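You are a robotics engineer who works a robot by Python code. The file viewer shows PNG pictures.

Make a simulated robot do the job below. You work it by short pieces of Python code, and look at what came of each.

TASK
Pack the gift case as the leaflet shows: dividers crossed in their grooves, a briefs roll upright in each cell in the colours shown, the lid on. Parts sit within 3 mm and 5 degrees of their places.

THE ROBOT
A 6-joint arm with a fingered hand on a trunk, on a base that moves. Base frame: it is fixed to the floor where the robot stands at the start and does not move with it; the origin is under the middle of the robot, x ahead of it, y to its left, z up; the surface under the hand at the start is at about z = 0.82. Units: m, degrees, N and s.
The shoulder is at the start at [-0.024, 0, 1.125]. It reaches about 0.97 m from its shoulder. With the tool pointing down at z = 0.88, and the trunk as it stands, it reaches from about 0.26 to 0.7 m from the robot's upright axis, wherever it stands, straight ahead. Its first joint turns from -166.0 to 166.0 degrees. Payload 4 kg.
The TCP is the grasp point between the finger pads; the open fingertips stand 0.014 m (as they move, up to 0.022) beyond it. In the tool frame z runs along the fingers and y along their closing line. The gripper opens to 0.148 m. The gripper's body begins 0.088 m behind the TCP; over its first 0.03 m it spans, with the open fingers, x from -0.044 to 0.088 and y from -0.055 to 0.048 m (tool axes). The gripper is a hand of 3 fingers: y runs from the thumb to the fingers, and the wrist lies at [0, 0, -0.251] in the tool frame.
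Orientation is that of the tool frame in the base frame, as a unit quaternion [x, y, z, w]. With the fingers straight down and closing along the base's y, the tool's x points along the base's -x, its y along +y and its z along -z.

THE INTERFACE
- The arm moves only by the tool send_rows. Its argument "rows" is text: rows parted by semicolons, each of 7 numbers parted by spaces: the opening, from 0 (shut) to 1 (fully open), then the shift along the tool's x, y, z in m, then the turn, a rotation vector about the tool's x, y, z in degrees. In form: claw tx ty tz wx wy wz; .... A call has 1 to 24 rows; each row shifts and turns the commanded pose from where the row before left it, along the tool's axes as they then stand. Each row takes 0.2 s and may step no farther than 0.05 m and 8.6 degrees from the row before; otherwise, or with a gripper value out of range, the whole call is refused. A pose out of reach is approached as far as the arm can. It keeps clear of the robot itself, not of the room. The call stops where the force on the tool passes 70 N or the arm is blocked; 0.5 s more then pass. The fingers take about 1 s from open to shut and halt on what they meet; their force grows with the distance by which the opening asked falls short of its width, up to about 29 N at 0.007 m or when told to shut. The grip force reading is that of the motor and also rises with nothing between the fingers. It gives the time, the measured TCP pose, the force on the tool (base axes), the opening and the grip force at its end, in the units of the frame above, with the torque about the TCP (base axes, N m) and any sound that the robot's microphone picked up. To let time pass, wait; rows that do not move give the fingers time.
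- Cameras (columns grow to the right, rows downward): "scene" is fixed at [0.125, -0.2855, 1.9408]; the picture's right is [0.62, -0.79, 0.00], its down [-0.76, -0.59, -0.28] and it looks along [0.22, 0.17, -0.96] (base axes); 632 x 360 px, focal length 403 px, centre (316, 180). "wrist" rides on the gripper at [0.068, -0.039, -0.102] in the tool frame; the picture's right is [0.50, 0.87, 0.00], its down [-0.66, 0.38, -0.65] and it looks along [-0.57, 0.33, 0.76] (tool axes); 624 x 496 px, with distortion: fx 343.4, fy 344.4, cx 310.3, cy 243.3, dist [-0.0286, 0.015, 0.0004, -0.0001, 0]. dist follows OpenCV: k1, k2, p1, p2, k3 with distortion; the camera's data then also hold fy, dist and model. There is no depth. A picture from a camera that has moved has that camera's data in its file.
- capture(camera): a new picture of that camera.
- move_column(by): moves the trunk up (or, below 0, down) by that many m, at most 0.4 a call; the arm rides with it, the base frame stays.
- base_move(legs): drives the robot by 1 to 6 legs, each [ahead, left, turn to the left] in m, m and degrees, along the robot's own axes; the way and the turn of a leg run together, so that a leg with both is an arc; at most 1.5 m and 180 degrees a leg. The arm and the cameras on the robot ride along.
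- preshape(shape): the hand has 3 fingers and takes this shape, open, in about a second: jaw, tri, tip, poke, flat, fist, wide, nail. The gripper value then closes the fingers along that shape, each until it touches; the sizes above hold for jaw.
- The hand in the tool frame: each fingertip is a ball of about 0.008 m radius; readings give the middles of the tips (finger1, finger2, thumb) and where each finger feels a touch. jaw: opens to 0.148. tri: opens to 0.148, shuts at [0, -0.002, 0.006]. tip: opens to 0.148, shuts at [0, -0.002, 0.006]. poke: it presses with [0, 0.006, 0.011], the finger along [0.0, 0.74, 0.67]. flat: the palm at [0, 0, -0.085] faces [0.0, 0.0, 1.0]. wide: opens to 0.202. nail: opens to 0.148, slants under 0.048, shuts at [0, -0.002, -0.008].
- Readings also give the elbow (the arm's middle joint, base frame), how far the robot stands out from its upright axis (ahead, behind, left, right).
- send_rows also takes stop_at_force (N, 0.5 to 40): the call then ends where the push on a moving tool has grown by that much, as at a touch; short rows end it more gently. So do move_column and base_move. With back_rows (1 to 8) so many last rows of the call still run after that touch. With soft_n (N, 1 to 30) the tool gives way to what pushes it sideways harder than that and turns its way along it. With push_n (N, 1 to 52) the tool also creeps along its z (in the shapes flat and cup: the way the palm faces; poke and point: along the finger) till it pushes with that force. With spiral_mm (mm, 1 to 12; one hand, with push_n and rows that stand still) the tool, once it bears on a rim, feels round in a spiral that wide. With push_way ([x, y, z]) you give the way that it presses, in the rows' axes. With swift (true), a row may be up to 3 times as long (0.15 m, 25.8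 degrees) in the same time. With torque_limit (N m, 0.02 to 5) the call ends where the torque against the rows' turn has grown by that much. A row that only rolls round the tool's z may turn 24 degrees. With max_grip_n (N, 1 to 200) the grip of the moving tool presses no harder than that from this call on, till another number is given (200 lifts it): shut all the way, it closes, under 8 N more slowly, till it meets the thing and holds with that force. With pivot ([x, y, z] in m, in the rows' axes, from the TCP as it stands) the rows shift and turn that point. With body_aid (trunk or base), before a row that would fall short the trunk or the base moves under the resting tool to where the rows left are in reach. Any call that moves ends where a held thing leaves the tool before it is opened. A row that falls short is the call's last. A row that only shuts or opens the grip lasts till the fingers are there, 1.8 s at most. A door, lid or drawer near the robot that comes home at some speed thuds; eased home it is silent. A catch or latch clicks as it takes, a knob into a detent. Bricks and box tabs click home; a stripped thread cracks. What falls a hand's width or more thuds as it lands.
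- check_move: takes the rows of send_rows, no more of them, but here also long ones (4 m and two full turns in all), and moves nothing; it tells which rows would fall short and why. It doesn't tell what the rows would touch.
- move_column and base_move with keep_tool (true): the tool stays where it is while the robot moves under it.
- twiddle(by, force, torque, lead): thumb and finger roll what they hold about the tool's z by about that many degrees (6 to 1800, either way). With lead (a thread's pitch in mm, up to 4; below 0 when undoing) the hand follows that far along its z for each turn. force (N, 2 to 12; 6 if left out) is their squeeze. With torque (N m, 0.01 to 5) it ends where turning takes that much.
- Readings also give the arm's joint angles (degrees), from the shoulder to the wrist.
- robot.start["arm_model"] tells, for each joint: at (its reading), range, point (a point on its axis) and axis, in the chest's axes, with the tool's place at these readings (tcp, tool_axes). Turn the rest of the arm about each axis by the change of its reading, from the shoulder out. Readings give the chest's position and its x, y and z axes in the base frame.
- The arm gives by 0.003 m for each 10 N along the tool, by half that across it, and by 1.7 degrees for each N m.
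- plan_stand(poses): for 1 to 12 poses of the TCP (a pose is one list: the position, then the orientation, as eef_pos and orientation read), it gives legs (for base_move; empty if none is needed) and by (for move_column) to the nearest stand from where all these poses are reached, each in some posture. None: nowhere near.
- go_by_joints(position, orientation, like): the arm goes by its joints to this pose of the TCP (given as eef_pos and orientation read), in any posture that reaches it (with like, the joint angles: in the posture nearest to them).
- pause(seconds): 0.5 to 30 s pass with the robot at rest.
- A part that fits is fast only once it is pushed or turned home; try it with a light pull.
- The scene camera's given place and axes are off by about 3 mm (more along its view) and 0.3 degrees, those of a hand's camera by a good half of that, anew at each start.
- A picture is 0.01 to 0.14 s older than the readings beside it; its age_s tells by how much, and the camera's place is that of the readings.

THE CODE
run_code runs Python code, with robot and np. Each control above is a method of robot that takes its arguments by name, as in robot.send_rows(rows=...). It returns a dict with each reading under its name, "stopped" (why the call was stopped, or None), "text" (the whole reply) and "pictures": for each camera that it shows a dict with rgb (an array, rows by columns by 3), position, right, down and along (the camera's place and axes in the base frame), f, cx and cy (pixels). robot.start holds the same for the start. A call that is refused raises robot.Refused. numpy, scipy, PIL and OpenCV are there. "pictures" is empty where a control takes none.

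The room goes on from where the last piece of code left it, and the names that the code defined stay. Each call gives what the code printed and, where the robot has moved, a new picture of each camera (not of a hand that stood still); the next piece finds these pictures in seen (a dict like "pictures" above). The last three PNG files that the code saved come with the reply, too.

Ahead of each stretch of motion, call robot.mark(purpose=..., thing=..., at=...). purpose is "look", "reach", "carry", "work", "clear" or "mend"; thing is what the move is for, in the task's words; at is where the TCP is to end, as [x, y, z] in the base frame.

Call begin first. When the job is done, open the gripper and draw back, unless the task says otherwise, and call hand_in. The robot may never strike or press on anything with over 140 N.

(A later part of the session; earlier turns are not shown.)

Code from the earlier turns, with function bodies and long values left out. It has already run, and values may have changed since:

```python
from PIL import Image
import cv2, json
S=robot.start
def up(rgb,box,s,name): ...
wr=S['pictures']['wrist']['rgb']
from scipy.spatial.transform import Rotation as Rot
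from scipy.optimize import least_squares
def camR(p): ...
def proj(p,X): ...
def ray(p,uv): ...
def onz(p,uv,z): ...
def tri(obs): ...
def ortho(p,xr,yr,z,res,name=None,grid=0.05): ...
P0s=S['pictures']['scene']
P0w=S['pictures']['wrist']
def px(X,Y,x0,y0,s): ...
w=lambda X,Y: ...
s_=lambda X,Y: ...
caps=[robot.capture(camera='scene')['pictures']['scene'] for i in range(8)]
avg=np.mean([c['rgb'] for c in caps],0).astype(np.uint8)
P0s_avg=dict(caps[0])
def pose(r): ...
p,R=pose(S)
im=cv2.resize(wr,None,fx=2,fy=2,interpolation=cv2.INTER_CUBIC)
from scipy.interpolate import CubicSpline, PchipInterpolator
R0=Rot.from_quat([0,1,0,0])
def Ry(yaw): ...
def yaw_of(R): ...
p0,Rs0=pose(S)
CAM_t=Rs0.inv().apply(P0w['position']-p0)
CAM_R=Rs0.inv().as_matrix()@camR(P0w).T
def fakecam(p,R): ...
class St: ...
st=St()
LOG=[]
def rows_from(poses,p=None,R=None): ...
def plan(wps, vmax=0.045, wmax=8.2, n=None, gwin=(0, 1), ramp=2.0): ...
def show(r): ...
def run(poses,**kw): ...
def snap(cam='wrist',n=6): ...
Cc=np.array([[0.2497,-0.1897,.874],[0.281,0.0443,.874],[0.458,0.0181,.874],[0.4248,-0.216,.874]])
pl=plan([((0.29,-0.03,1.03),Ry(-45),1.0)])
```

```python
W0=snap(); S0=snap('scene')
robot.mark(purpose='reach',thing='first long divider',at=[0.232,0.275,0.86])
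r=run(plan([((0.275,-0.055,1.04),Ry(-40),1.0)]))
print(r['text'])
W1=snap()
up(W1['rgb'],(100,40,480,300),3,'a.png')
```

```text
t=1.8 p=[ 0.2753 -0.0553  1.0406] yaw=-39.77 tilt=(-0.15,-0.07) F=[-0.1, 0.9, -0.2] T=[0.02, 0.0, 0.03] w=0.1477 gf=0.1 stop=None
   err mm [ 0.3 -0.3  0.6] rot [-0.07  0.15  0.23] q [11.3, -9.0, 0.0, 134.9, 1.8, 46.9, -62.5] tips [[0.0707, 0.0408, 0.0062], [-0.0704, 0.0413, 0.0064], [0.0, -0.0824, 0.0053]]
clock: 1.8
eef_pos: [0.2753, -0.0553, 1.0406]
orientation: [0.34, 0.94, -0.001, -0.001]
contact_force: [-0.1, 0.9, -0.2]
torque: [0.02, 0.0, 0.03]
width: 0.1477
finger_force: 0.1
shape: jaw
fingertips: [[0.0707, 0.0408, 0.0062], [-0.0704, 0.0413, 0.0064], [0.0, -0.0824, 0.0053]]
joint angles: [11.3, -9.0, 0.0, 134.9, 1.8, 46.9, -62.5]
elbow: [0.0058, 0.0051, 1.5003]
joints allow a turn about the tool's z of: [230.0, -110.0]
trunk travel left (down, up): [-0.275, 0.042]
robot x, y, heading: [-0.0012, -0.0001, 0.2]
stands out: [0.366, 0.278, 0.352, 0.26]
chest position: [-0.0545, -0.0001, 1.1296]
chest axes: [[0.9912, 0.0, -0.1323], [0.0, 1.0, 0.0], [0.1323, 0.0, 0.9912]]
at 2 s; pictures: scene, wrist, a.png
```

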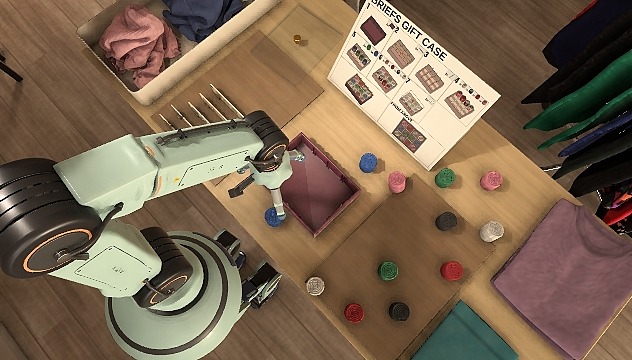

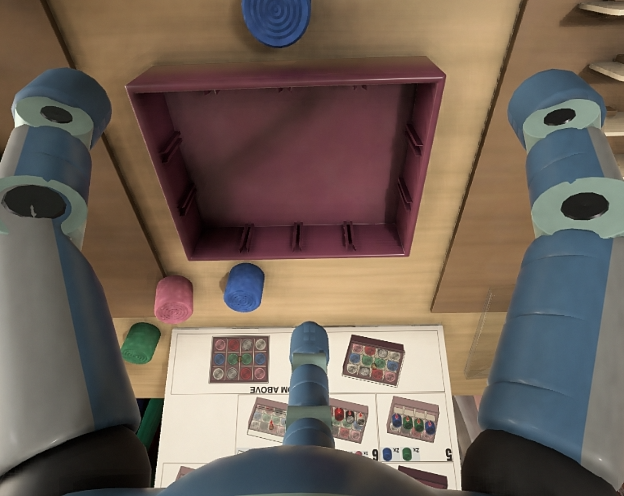

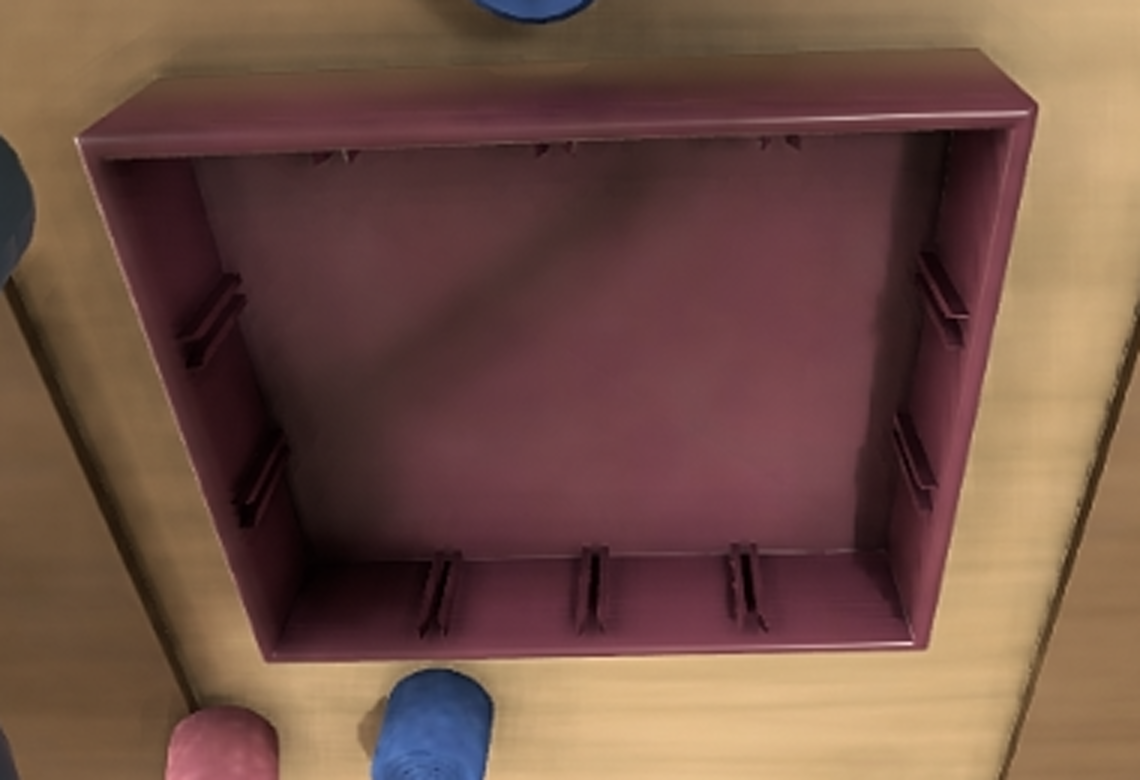

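```python
w1=lambda X,Y:px(X,Y,100,40,3)
for n,a,b in (('NR',w(510,157),w1(77,139)),('NL',w(1052,613),w1(1039,105)),('FL',w(640,903),w1(929,649)),('FR',w(121,598),w1(266,662)),
  ('NRb',w(490,79),w1(157,80)),('NLb',w(990,515),w1(980,48)),('NRi',w(512,183),w1(100,159)),('NLi',w(1025,610),w1(1012,127)),('FLi',w(636,885),w1(912,641)),('FLib',w(612,785),w1(888,548))):
    X,e=tri([(W0,a),(W1,b)]); print(n,X,np.round(e,2).tolist())
up(np.ascontiguousarray(W1['rgb'][::-1,::-1]),(150,0,480,180),4,'a.png')
up(W1['rgb'],(220,205,380,265),8,'b.png')
up(W1['rgb'],(380,110,440,220),9,'c.png')
```

```text
NR [ 0.249  -0.1904  0.8786] [[0.17, -0.27], [0.14, 0.44]]
NL [0.281  0.0424 0.8775] [[-0.46, 0.58], [0.0, -1.35]]
FL [0.4585 0.018  0.8763] [[-0.12, 0.57], [-0.25, -0.82]]
FR [ 0.4252 -0.2163  0.8759] [[-0.17, 0.54], [-0.16, -0.65]]
NRb [ 0.2483 -0.191   0.8216] [[-0.24, 0.37], [-0.17, -0.58]]
NLb [0.2802 0.0423 0.8224] [[-0.41, 0.49], [0.01, -1.11]]
NRi [ 0.254  -0.1866  0.8796] [[0.07, -0.11], [0.06, 0.18]]
NLi [0.2859 0.0372 0.8741] [[-0.55, 0.74], [-0.03, -1.65]]
FLi [0.4534 0.012  0.875 ] [[-0.25, 1.25], [-0.54, -1.77]]
FLib [0.4566 0.0143 0.8171] [[-0.36, 1.25], [-0.46, -1.76]]
at 2 s; pictures: a.png, b.png, c.png
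```

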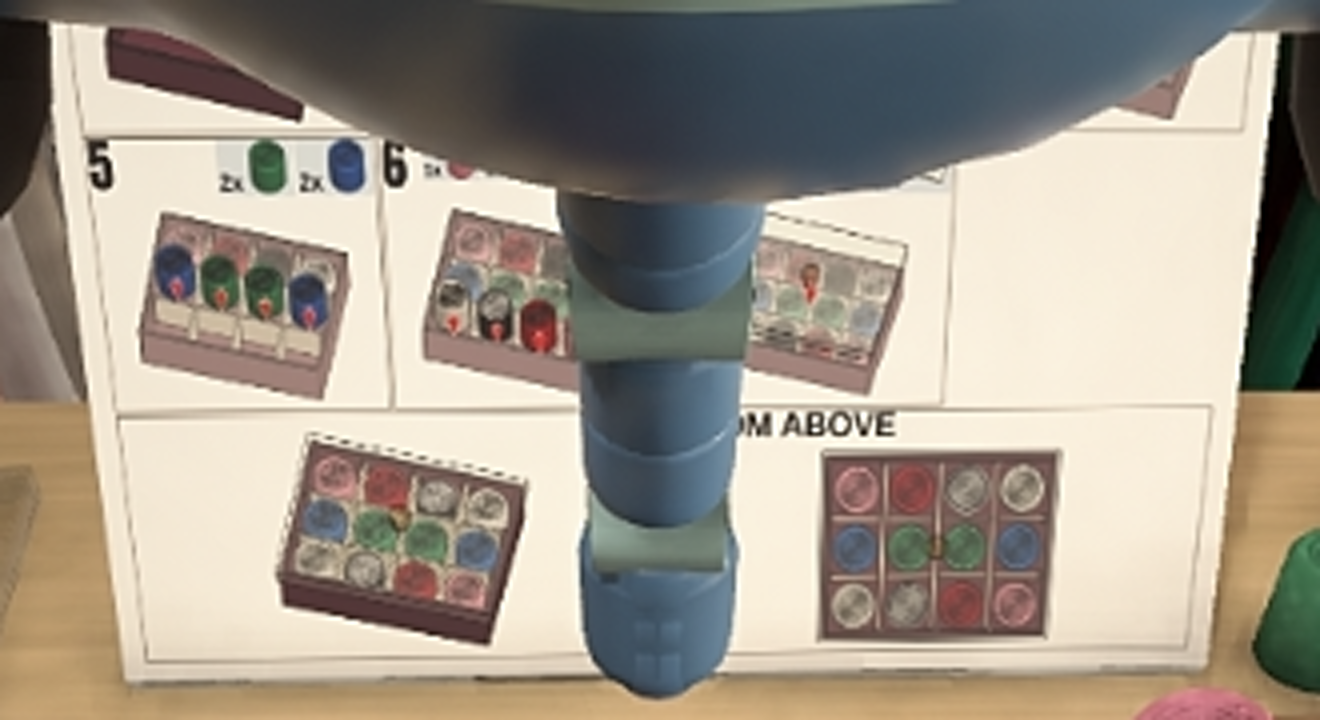

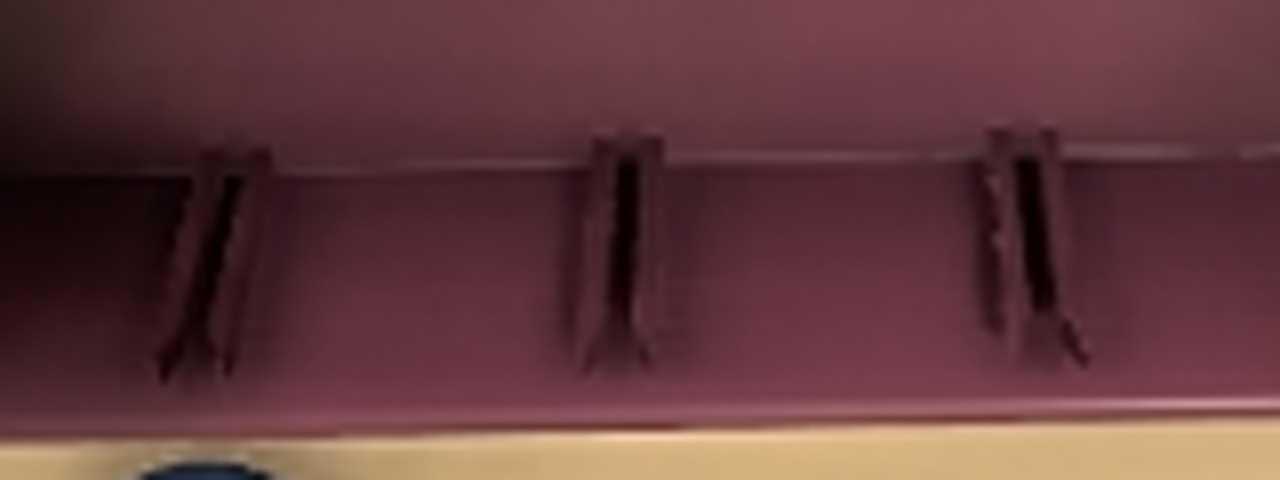

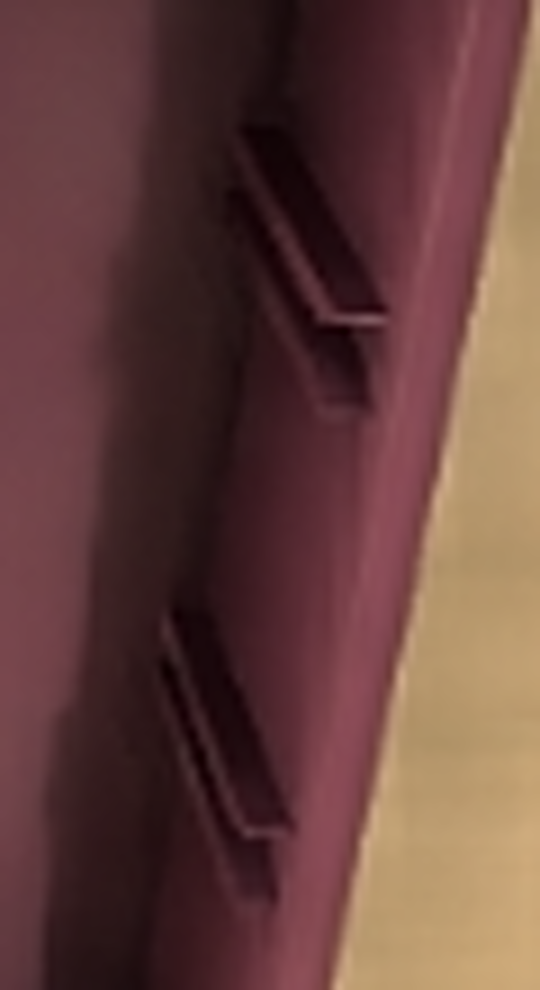

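```python
S1=snap('scene')
r=run(plan([((0.255,0.12,1.01),Ry(-72),0.9),((0.234,0.272,0.965),Ry(-97.7),0.7)]))
W2=snap()
up(W2['rgb'],(0,0,624,496),2,'a.png')
```

```text
t=4.3 p=[0.2327 0.2732 0.9656] yaw=-97.70 tilt=(0.17,0.15) F=[-1.3, 0.6, -0.5] T=[0.01, 0.01, 0.0] w=0.0969 gf=0.0 stop=None
   err mm [-1.3  1.2  0.6] rot [ 0.15 -0.17 -0.  ] q [-48.2, 11.2, 0.0, 127.8, -9.5, 36.1, 63.4] tips [[0.0466, 0.0272, 0.0062], [-0.0463, 0.0269, 0.0052], [0.0005, -0.058, 0.0065]]
at 4 s; pictures: scene, wrist, a.png
```

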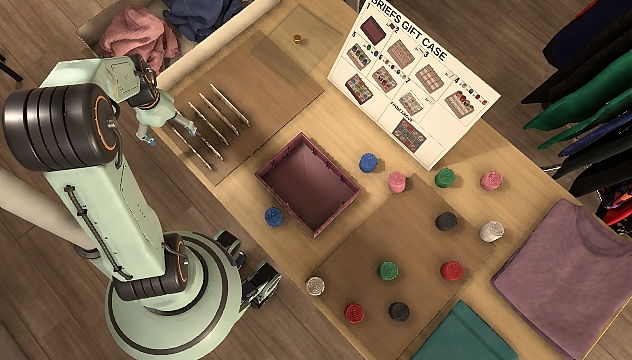

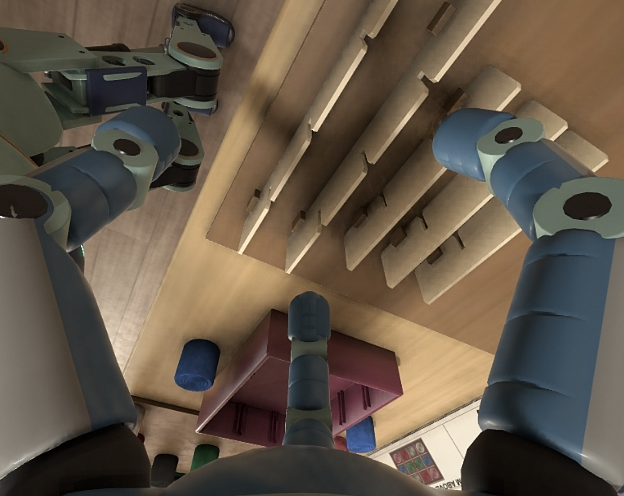

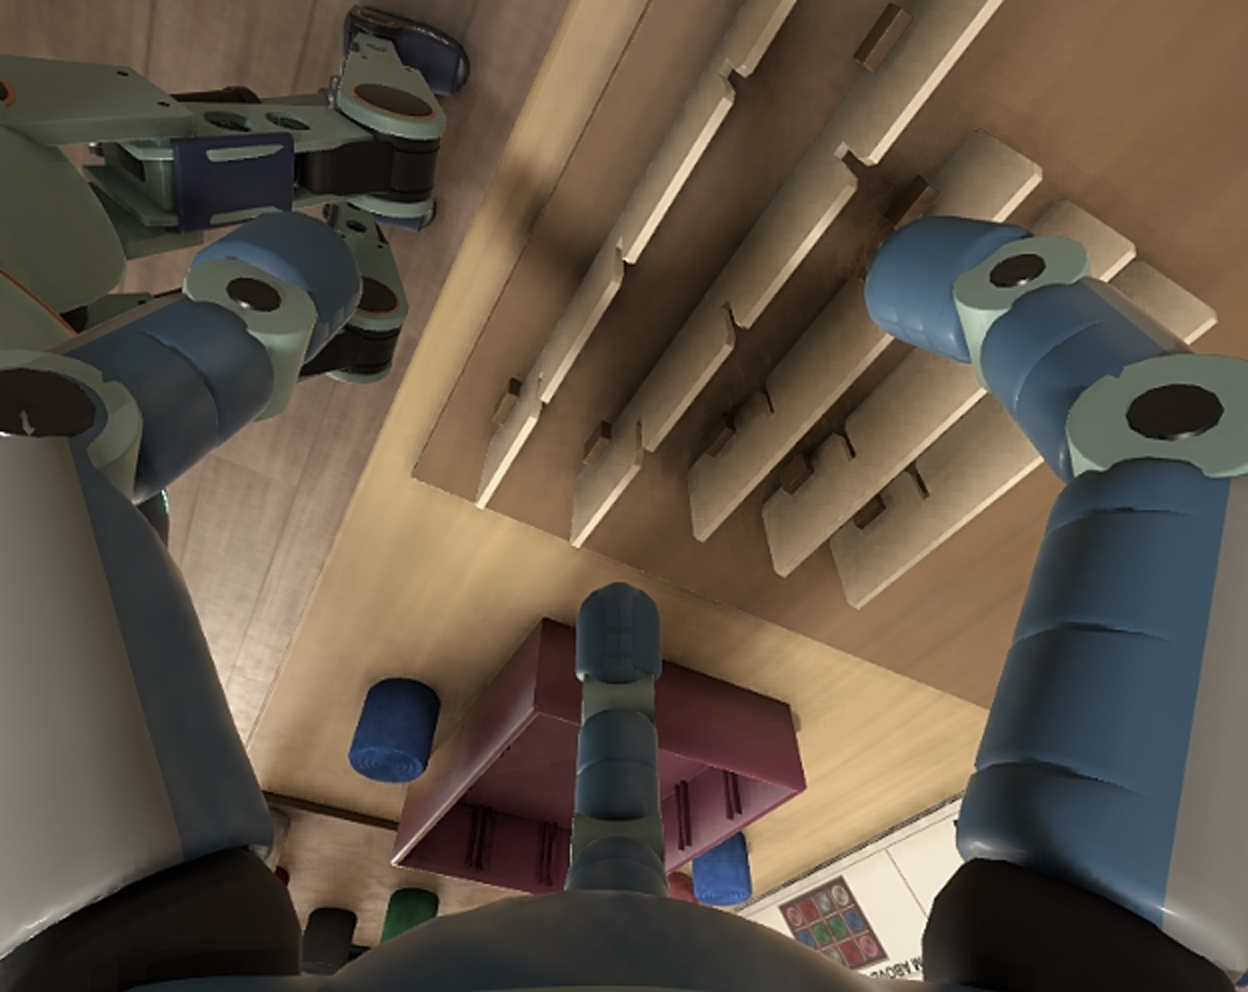

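```python
S2=snap('scene')
up(W2['rgb'],(230,130,400,290),7,'a.png')
up(W2['rgb'],(295,0,510,150),6,'b.png')
up(W2['rgb'],(335,200,475,320),8,'c.png')
```

```text
at 4 s; pictures: a.png, b.png, c.png
```

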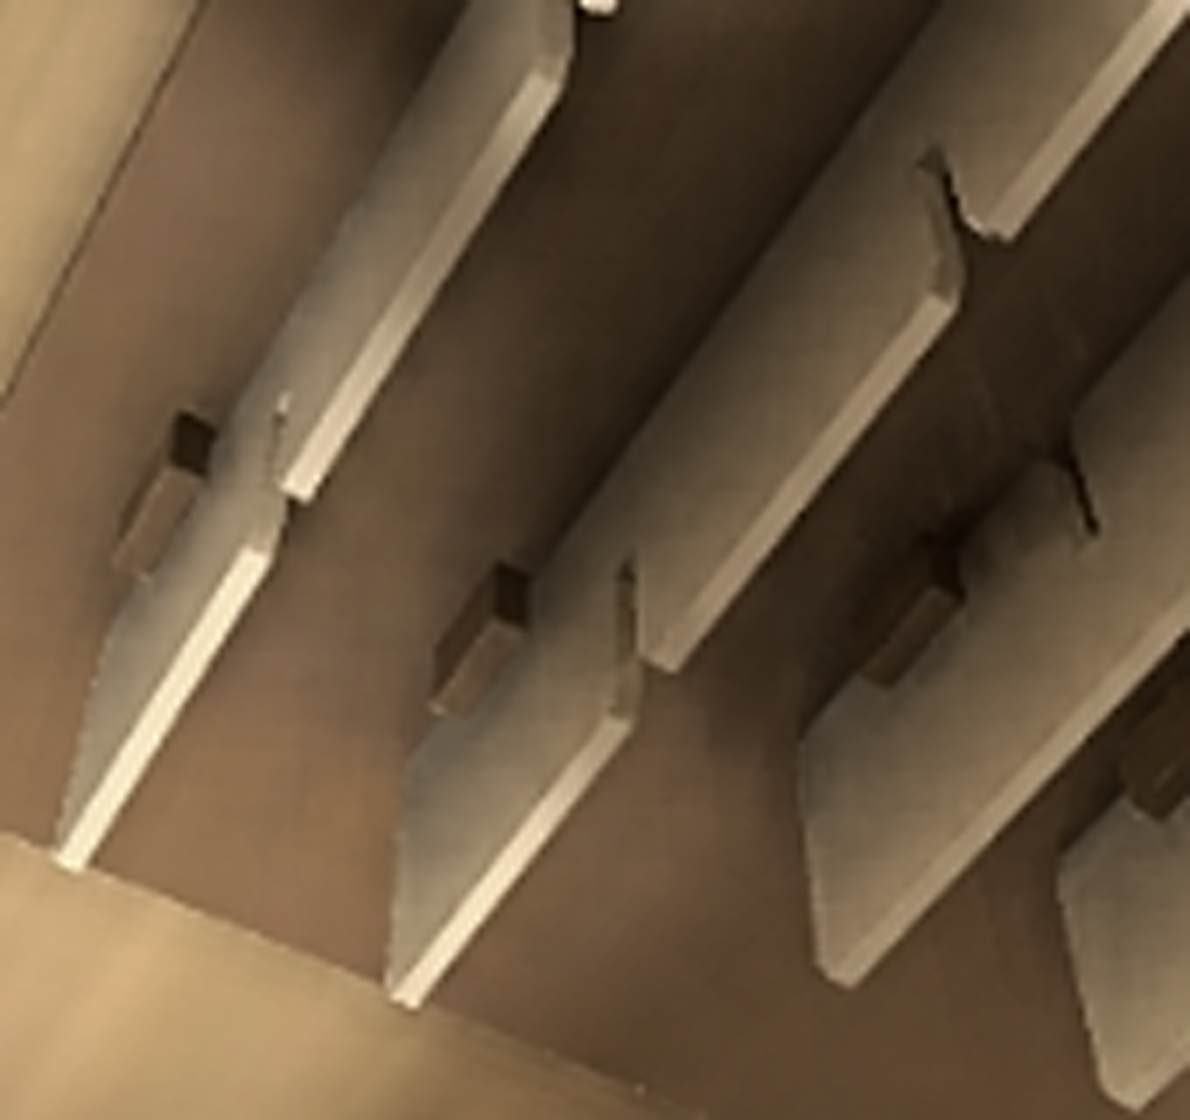

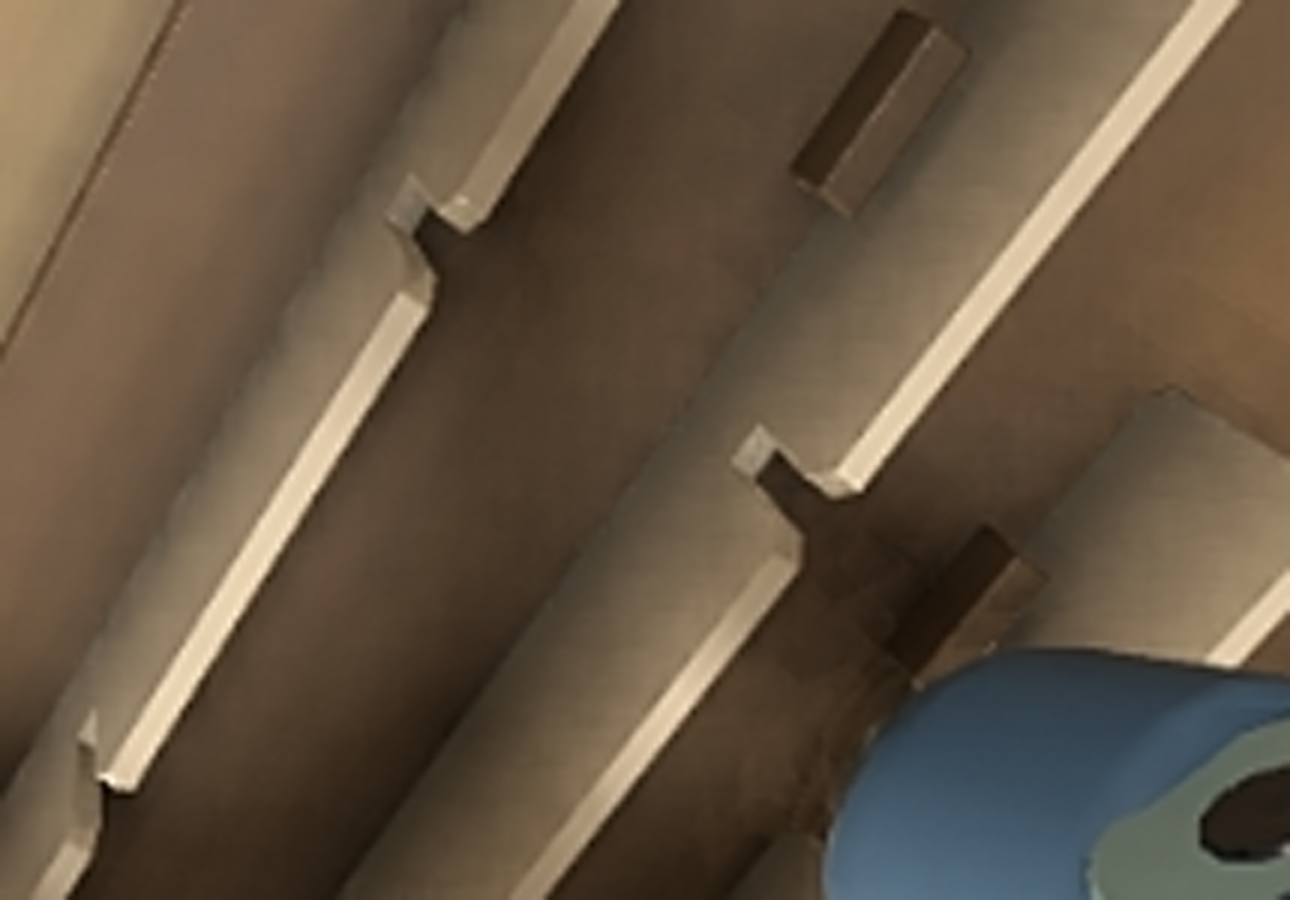

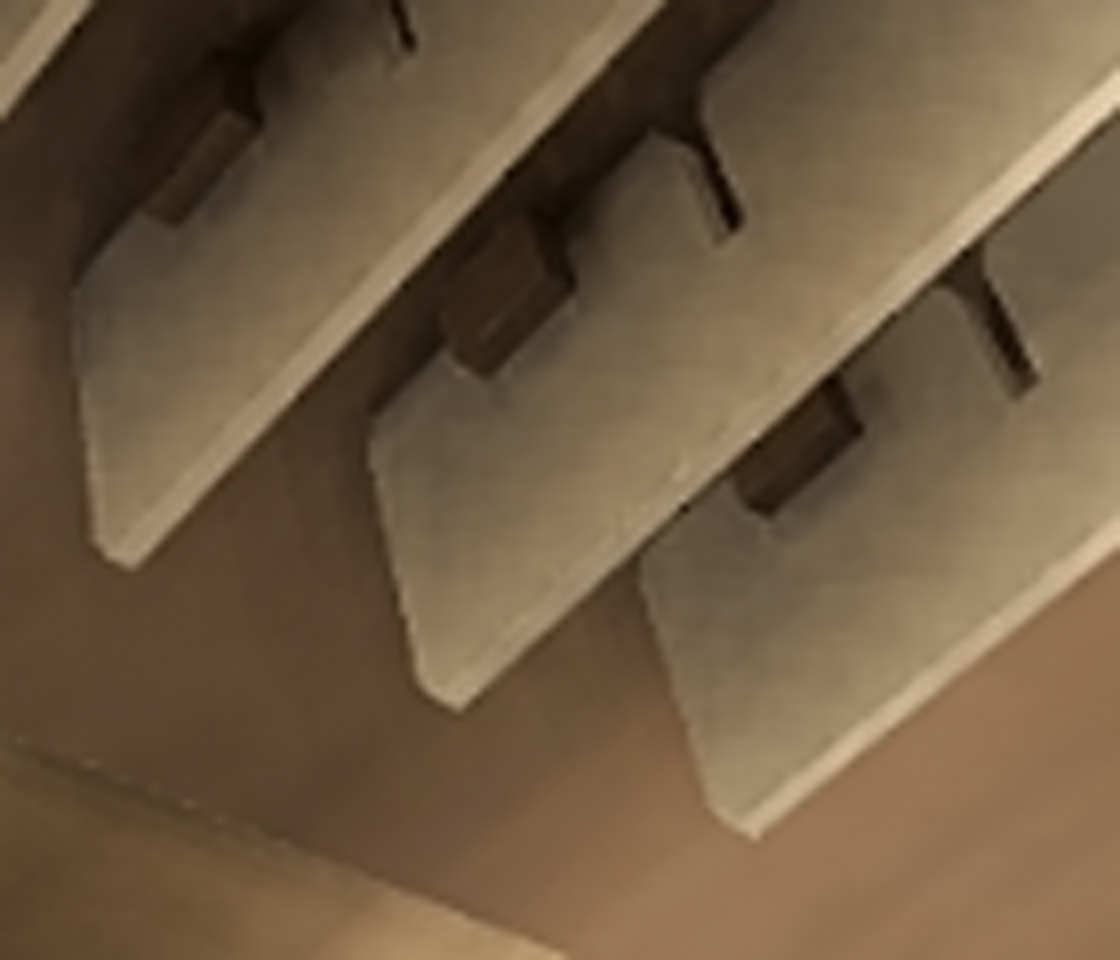

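```python
from scipy.ndimage import map_coordinates, gaussian_filter
HE=np.zeros(6)
def corr(p,he=None,d6=None):
    he=HE if he is None else he
    if 'dist' not in p: return p
    M=camR(p).T
    pos=p['position']+M@he[:3]; M=M@Rot.from_rotvec(he[3:]).as_matrix()
    if d6 is not None:
        pos=pos+d6[:3]; M=Rot.from_rotvec(d6[3:]).as_matrix()@M
    d=dict(p); d.update(position=pos,right=M[:,0],down=M[:,1],along=M[:,2]); return d
def edge_pts(p,A,B,n=20,rng=3.0,t0=0.1,t1=0.9,chan=None,sign=0,thr=4):
    # subpixel edge points near projected segment A-B ; returns (t, uv)
    img=p['rgb'].astype(float)
    ts=np.linspace(t0,t1,n); X=A+ts[:,None]*(B-A); uv=proj(p,X); d=proj(p,X+(B-A)*1e-3)-uv; d/=np.linalg.norm(d,axis=1,keepdims=True)
    nn=np.c_[-d[:,1],d[:,0]]; s=np.arange(-rng-1,rng+1.01,0.125); out=[]
    for t,u,dd,m in zip(ts,uv,d,nn):
        if not(3<u[0]<img.shape[1]-4 and 3<u[1]<img.shape[0]-4): continue
        prof=0
        for a in(-1,0,1):
            q=u+a*dd+s[:,None]*m
            prof=prof+np.stack([map_coordinates(img[...,c],[q[:,1],q[:,0]],order=1) for c in range(3)],-1)/3
        prof=gaussian_filter(prof,(4,0)); g=np.gradient(prof,s,axis=0)
        g=np.linalg.norm(g,axis=1) if chan is None else (np.abs(g@chan) if sign==0 else sign*(g@chan))
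        g[:8]=0; g[-8:]=0; k=int(np.argmax(g))
        if g[k]<thr or k<=8 or k>=len(s)-9: continue
        o=0.5*(g[k-1]-g[k+1])/(g[k-1]-2*g[k]+g[k+1])
        out.append((t,u+(s[k]+o*0.125)*m))
    return out
def line_res(p,A,B,pts):
    if not pts: return np.zeros(0)
    ts=np.array([a for a,b in pts]); U=np.array([b for a,b in pts])
    X=A+ts[:,None]*(B-A); uv=proj(p,X); d=proj(p,X+(B-A)*1e-3)-uv; d/=np.linalg.norm(d,axis=1,keepdims=True)
    return (U-uv)[:,1]*d[:,0]-(U-uv)[:,0]*d[:,1]
def case_pts(c):
    cx,cy,yaw,a,b,z0,z1=c
    Rz=Rot.from_euler('z',yaw,degrees=True); P={}
    for n,(i,j) in dict(NR=(-1,-1),NL=(-1,1),FL=(1,1),FR=(1,-1)).items():
        P[n]=Rz.apply([i*a,j*b,0])+[cx,cy,z1]; P[n+'b']=Rz.apply([i*a,j*b,0])+[cx,cy,z0]
    return P
def draw(p,segs,box,s,name,pts=()):
    x0,y0,x1,y1=box
    im=cv2.resize(p['rgb'][y0:y1,x0:x1],None,fx=s,fy=s,interpolation=cv2.INTER_CUBIC)
    f=lambda uv:np.round(((uv-[x0,y0]+0.5)*s-0.5)*16).astype(np.int32)
    for A,B in segs:
        uv=proj(p,A+np.linspace(0,1,20)[:,None]*(B-A)); uv=uv[uv[:,0]>-5000]
        if len(uv)>1: cv2.polylines(im,[f(uv)],False,(0,255,255),1,cv2.LINE_AA,4)
    for u in pts: cv2.circle(im,tuple(int(v) for v in f(np.array(u))),24,(255,255,0),1,cv2.LINE_AA,4)
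    if name: Image.fromarray(im).save(name)
    return im
c0=np.array([0.3535,-0.0865,-7.8,0.0893,0.1178,0.821,0.877])
VIEWS=[W0,W1,W2]
CE=[(0,'NRb','NLb',.1,.9),(0,'NRb','FRb',.1,.9),(0,'FR','FL',.1,.9),(0,'FL','NL',.1,.9),(0,'NL','NLb',.2,.8),(0,'FR','FRb',.2,.8),
    (1,'NRb','NLb',.05,.95),(1,'NR','FR',.05,.95),(1,'FR','FL',.05,.95),(1,'FL','NL',.05,.95),(1,'NL','NLb',.2,.8),(1,'NR','NRb',.2,.8),
    (2,'FLb','NLb',.05,.45),(2,'FL','FLb',.15,.85),(2,'NLb','NRb',.05,.9),(2,'NR','FR',.05,.6),(2,'FL','FR',.03,.25)]
def fit_case(c,he,iters=3):
    d6=np.zeros((len(VIEWS),6))
    for it in range(iters):
        P=case_pts(c); cams=[corr(v,he,d) for v,d in zip(VIEWS,d6)]
        E=[edge_pts(cams[i],P[a],P[b],20,3 if it==0 else 2,t0,t1,chan=np.array([-0.3,1,-0.3])) for i,a,b,t0,t1 in CE]
        def f(x):
            P=case_pts(x[:7]); dd=x[13:].reshape(-1,6); cams=[corr(v,x[7:13],d) for v,d in zip(VIEWS,dd)]
            r=[line_res(cams[i],P[a],P[b],e)/0.6 for (i,a,b,_,_),e in zip(CE,E)]
            return np.concatenate(r+[x[7:10]/0.0017,x[10:13]/0.003,(dd[:,:3]/0.0002).ravel(),(dd[:,3:]/0.0005).ravel()])
        o=least_squares(f,np.r_[c,he,d6.ravel()],loss='soft_l1',x_scale='jac'); c=o.x[:7]; he=o.x[7:13]; d6=o.x[13:].reshape(-1,6)
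    P=case_pts(c); cams=[corr(v,he,d) for v,d in zip(VIEWS,d6)]
    for (i,a,b,_,_),e in zip(CE,E):
        r=line_res(cams[i],P[a],P[b],e); print(i,a,b,len(e),r.mean().round(2) if len(r) else '',r.std().round(2) if len(r) else '')
    print('sd',np.sqrt(np.diag(np.linalg.inv(o.jac.T@o.jac)))[:13])
    return c,he,d6
c1,he1,d61=fit_case(c0,np.zeros(6)); print(c1,he1*1000,d61*1000)
P=case_pts(c1); segs=[(P[a],P[b]) for a,b in [('NR','NL'),('NL','FL'),('FL','FR'),('FR','NR'),('NRb','NLb'),('NLb','FLb'),('NR','NRb'),('NL','NLb'),('FL','FLb'),('FR','FRb'),('NRb','FRb')]]
draw(corr(W2,he1),segs,(180,290,420,460),5,'a.png');draw(corr(W1,he1),segs,(110,45,460,270),3,'b.png');
```

```text
0 NRb NLb 8 -0.08 0.21
0 NRb FRb 0  
0 FR FL 20 0.08 0.06
0 FL NL 20 0.01 0.07
0 NL NLb 20 0.03 0.08
0 FR FRb 20 -0.02 0.12
1 NRb NLb 7 -0.43 0.21
1 NR FR 20 0.0 0.19
1 FR FL 20 -0.06 0.17
1 FL NL 20 0.19 0.08
1 NL NLb 20 -0.2 0.06
1 NR NRb 20 -0.04 0.06
2 FLb NLb 20 -0.04 0.06
2 FL FLb 20 -0.03 0.11
2 NLb NRb 9 -0.2 0.64
2 NR FR 20 -0.09 0.11
2 FL FR 20 0.0 0.05
sd [0.0005 0.0006 0.1431 0.0002 0.0003 0.0023 0.0023 0.001  0.0016 0.0017 0.0013 0.0016 0.002 ]
[ 0.3533 -0.0889 -7.837   0.0898  0.1181  0.8204  0.8777] [-0.6946 -1.1953 -0.9415 -3.8982 -1.9759 -6.9269] [[-0.0179  0.0077 -0.0889 -0.0781  0.1774 -0.0909]
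 [ 0.0182 -0.0416  0.0157 -0.0225 -0.0279  0.0797]
 [-0.0003  0.0334  0.0695 -0.2639 -0.0052  0.0385]]
at 4 s; pictures: a.png, b.png
```

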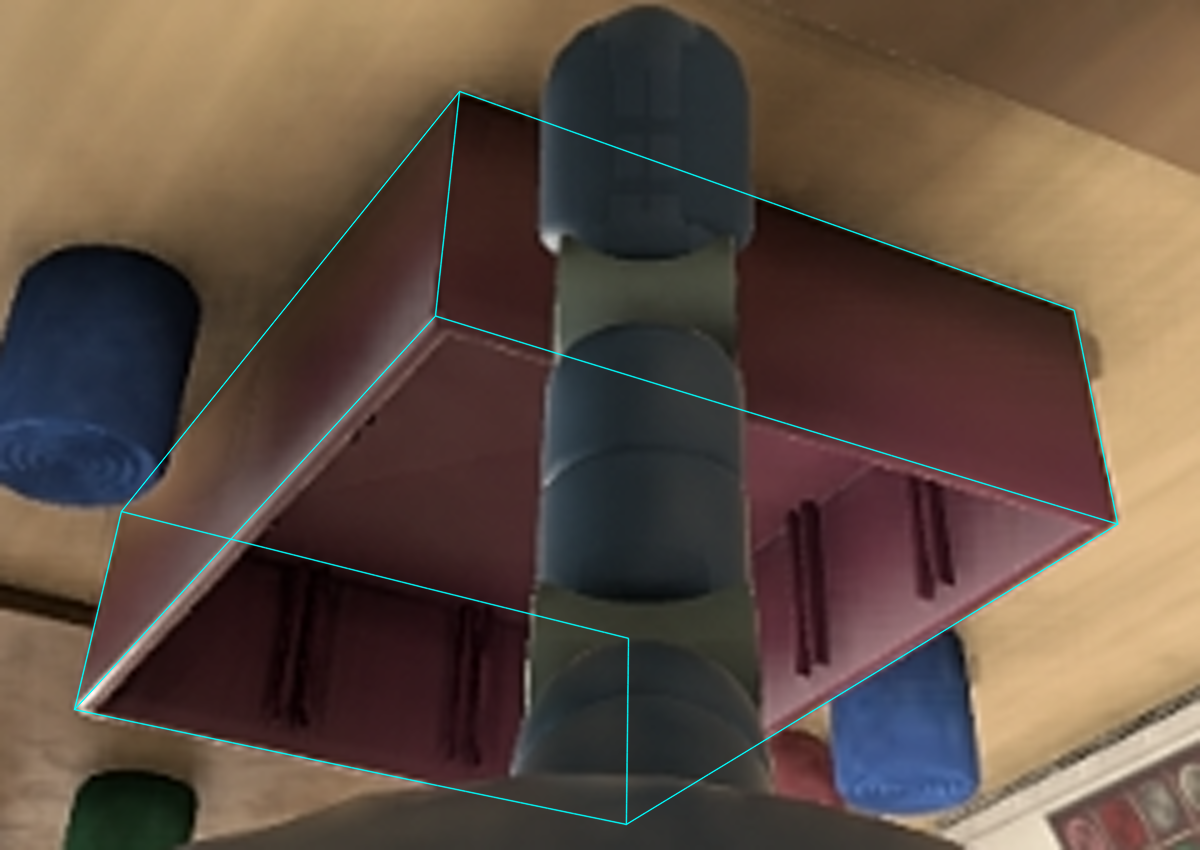

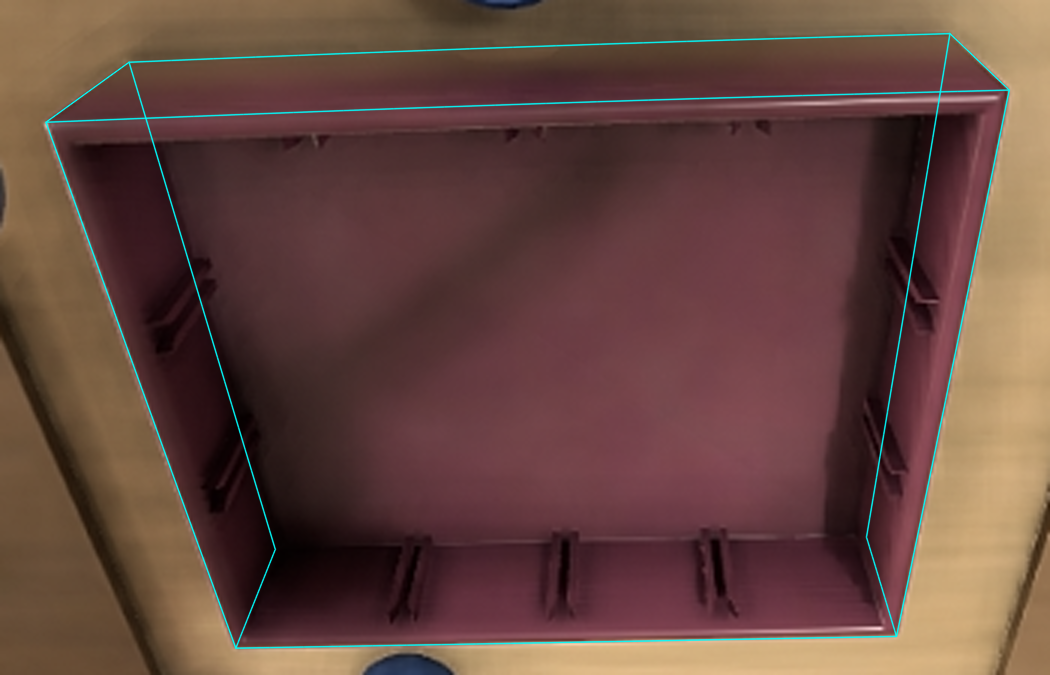

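```python
HE=he1.copy(); CASE=c1.copy()
a2=lambda X,Y:px(X,Y,230,130,7); b2=lambda X,Y:px(X,Y,295,0,6); c2=lambda X,Y:px(X,Y,335,200,8)
L1=[a2(68,863),a2(255,553),a2(297,492),a2(545,78),b2(120,780),b2(413,302),b2(467,217)]
L2=[a2(404,1000),a2(617,718),a2(662,662),a2(942,298),a2(997,232),b2(783,565),b2(850,480)]
C2=corr(W2)
for z in (0.86,0.865,0.87):
  for L in (L1,L2):
    X=onz(C2,L,z); m=(X[1::2]+X[2::2])/2; d=m[2]-m[0]
    print(z,'mid',m[1],'pitch',np.linalg.norm(np.diff(m,axis=0),axis=1),'half',np.linalg.norm(X[0]-m[1]),'ang',np.degrees(np.arctan2(-d[0],d[1])),'mouth',np.linalg.norm(X[1::2]-X[2::2],axis=1))
def tocase(X,c=None):
    c=CASE if c is None else c
    return Rot.from_euler('z',-c[2],degrees=True).apply(np.asarray(X)-[c[0],c[1],0])
def fromcase(X,c=None):
    c=CASE if c is None else c
    return Rot.from_euler('z',c[2],degrees=True).apply(np.asarray(X,float))+[c[0],c[1],0]
def onplane(p,uv,Q,n):
    d=ray(p,uv); t=((Q-p['position'])@n)/(d@n); return (p['position']+t[:,None]*d).squeeze()
def planeview(p,O,u,v,ur,vr,res,name=None,grid=0.01):
    us=np.arange(ur[0],ur[1],res); vs=np.arange(vr[1],vr[0],-res)
    X=O+us[None,:,None]*u+vs[:,None,None]*v
    uv=proj(p,X).astype(np.float32); im=cv2.remap(p['rgb'],uv[...,0],uv[...,1],cv2.INTER_CUBIC)
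    if grid:
        for x in np.arange(np.ceil(ur[0]/grid)*grid,ur[1],grid):
            c=int(round((x-ur[0])/res)); im[::6,c:c+1]=(0,255,255); cv2.putText(im,'%d'%round(x*1000),(c+2,12),0,0.35,(255,255,0),1)
        for y in np.arange(np.ceil(vr[0]/grid)*grid,vr[1],grid):
            r=int(round((vr[1]-y)/res)); im[r:r+1,::6]=(0,255,255); cv2.putText(im,'%d'%round(y*1000),(2,r-2),0,0.35,(255,255,0),1)
    if name: Image.fromarray(im).save(name)
    return im
ex=fromcase([1,0,0])-fromcase([0,0,0]); ey=fromcase([0,1,0])-fromcase([0,0,0]); ez=np.array([0,0,1.])
def br(im,g=0.6): return (255*(im/255.)**g).astype(np.uint8)
C0=corr(W0);C1=corr(W1)
ims=[planeview(C,fromcase([0.0835,0,0]),-ey,ez,(-0.125,0.125),(0.815,0.885),0.0002) for C in (C0,C1,C2)]
Image.fromarray(br(np.vstack(ims))).save('a.png')
planeview(C1,fromcase([0,0,0.8777]),-ey,ex,(-0.125,0.125),(-0.1,0.1),0.0002,'b.png')
```

```text
0.86 mid [0.2371 0.2617 0.86  ] pitch [0.0608 0.06  ] half 0.11641122552522819 ang -7.880576479563597 mouth [0.0091 0.0086 0.0079]
0.86 mid [0.2814 0.2556 0.86  ] pitch [0.0605 0.0604] half 0.11663009958417184 ang -8.048254492188756 mouth [0.0092 0.0084 0.0092]
0.865 mid [0.2363 0.2637 0.865 ] pitch [0.0593 0.0586] half 0.11361870373721705 ang -7.880576479563605 mouth [0.0089 0.0084 0.0077]
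0.865 mid [0.2795 0.2577 0.865 ] pitch [0.059 0.059] half 0.11383232735252288 ang -8.04825449218876 mouth [0.009  0.0082 0.0089]
0.87 mid [0.2355 0.2657 0.87  ] pitch [0.0578 0.0572] half 0.1108261819492059 ang -7.880576479563601 mouth [0.0087 0.0082 0.0075]
0.87 mid [0.2776 0.2599 0.87  ] pitch [0.0576 0.0575] half 0.11103455512087387 ang -8.048254492188743 mouth [0.0088 0.008  0.0087]
at 4 s; pictures: a.png, b.png
```

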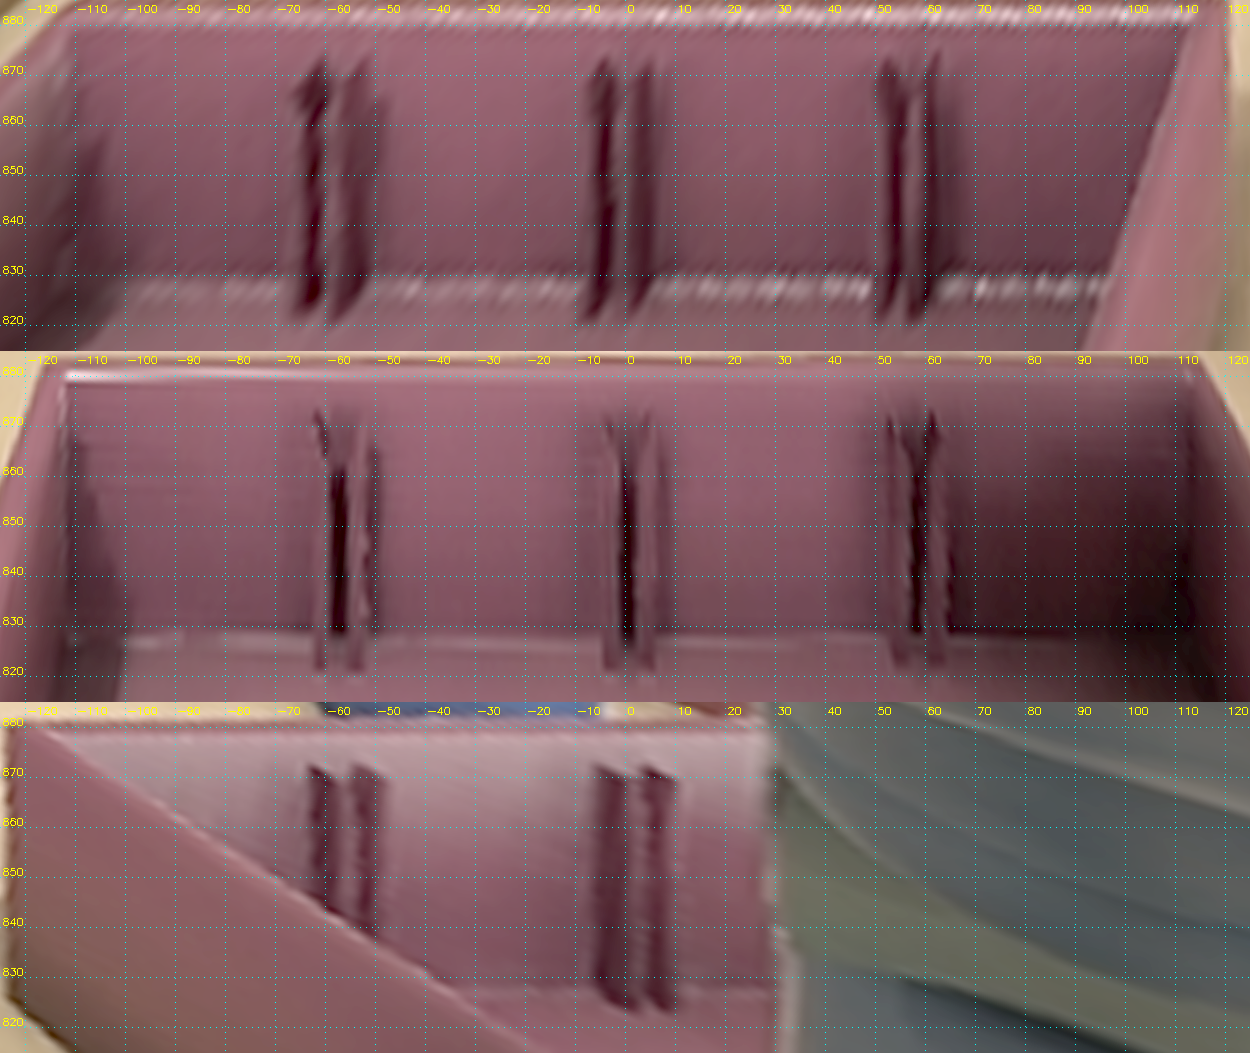

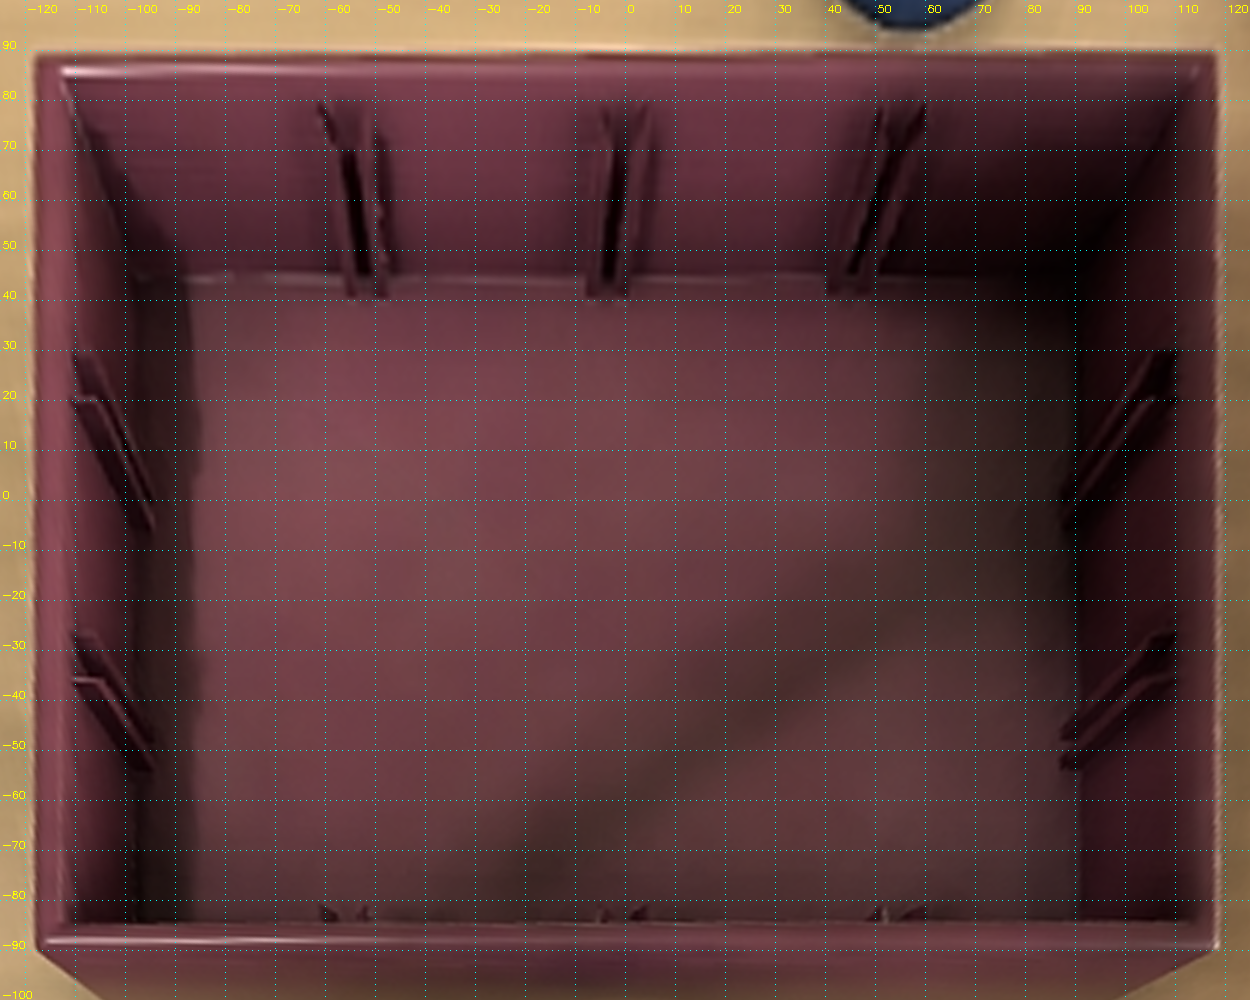

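```python
def axes(yaw): 
    a=np.radians(yaw); return np.array([np.cos(a),np.sin(a),0]),np.array([-np.sin(a),np.cos(a),0])
dx,dy=axes(-7.95)
ims=[]
for k in range(1,5):
    O=np.array([0.2355,0.2657,0])+dx*(0.0425*k-0.0015)
    ims.append(planeview(C2,O,-dy,ez,(-0.125,0.125),(0.815,0.878),0.0002))
Image.fromarray(br(np.vstack(ims),0.7)).save('a.png')
planeview(C2,np.array([0.2355,0.2657,0.870]),-dy,dx,(-0.125,0.125),(-0.02,0.19),0.0002,'b.png');
```

```text
at 4 s; pictures: a.png, b.png
```

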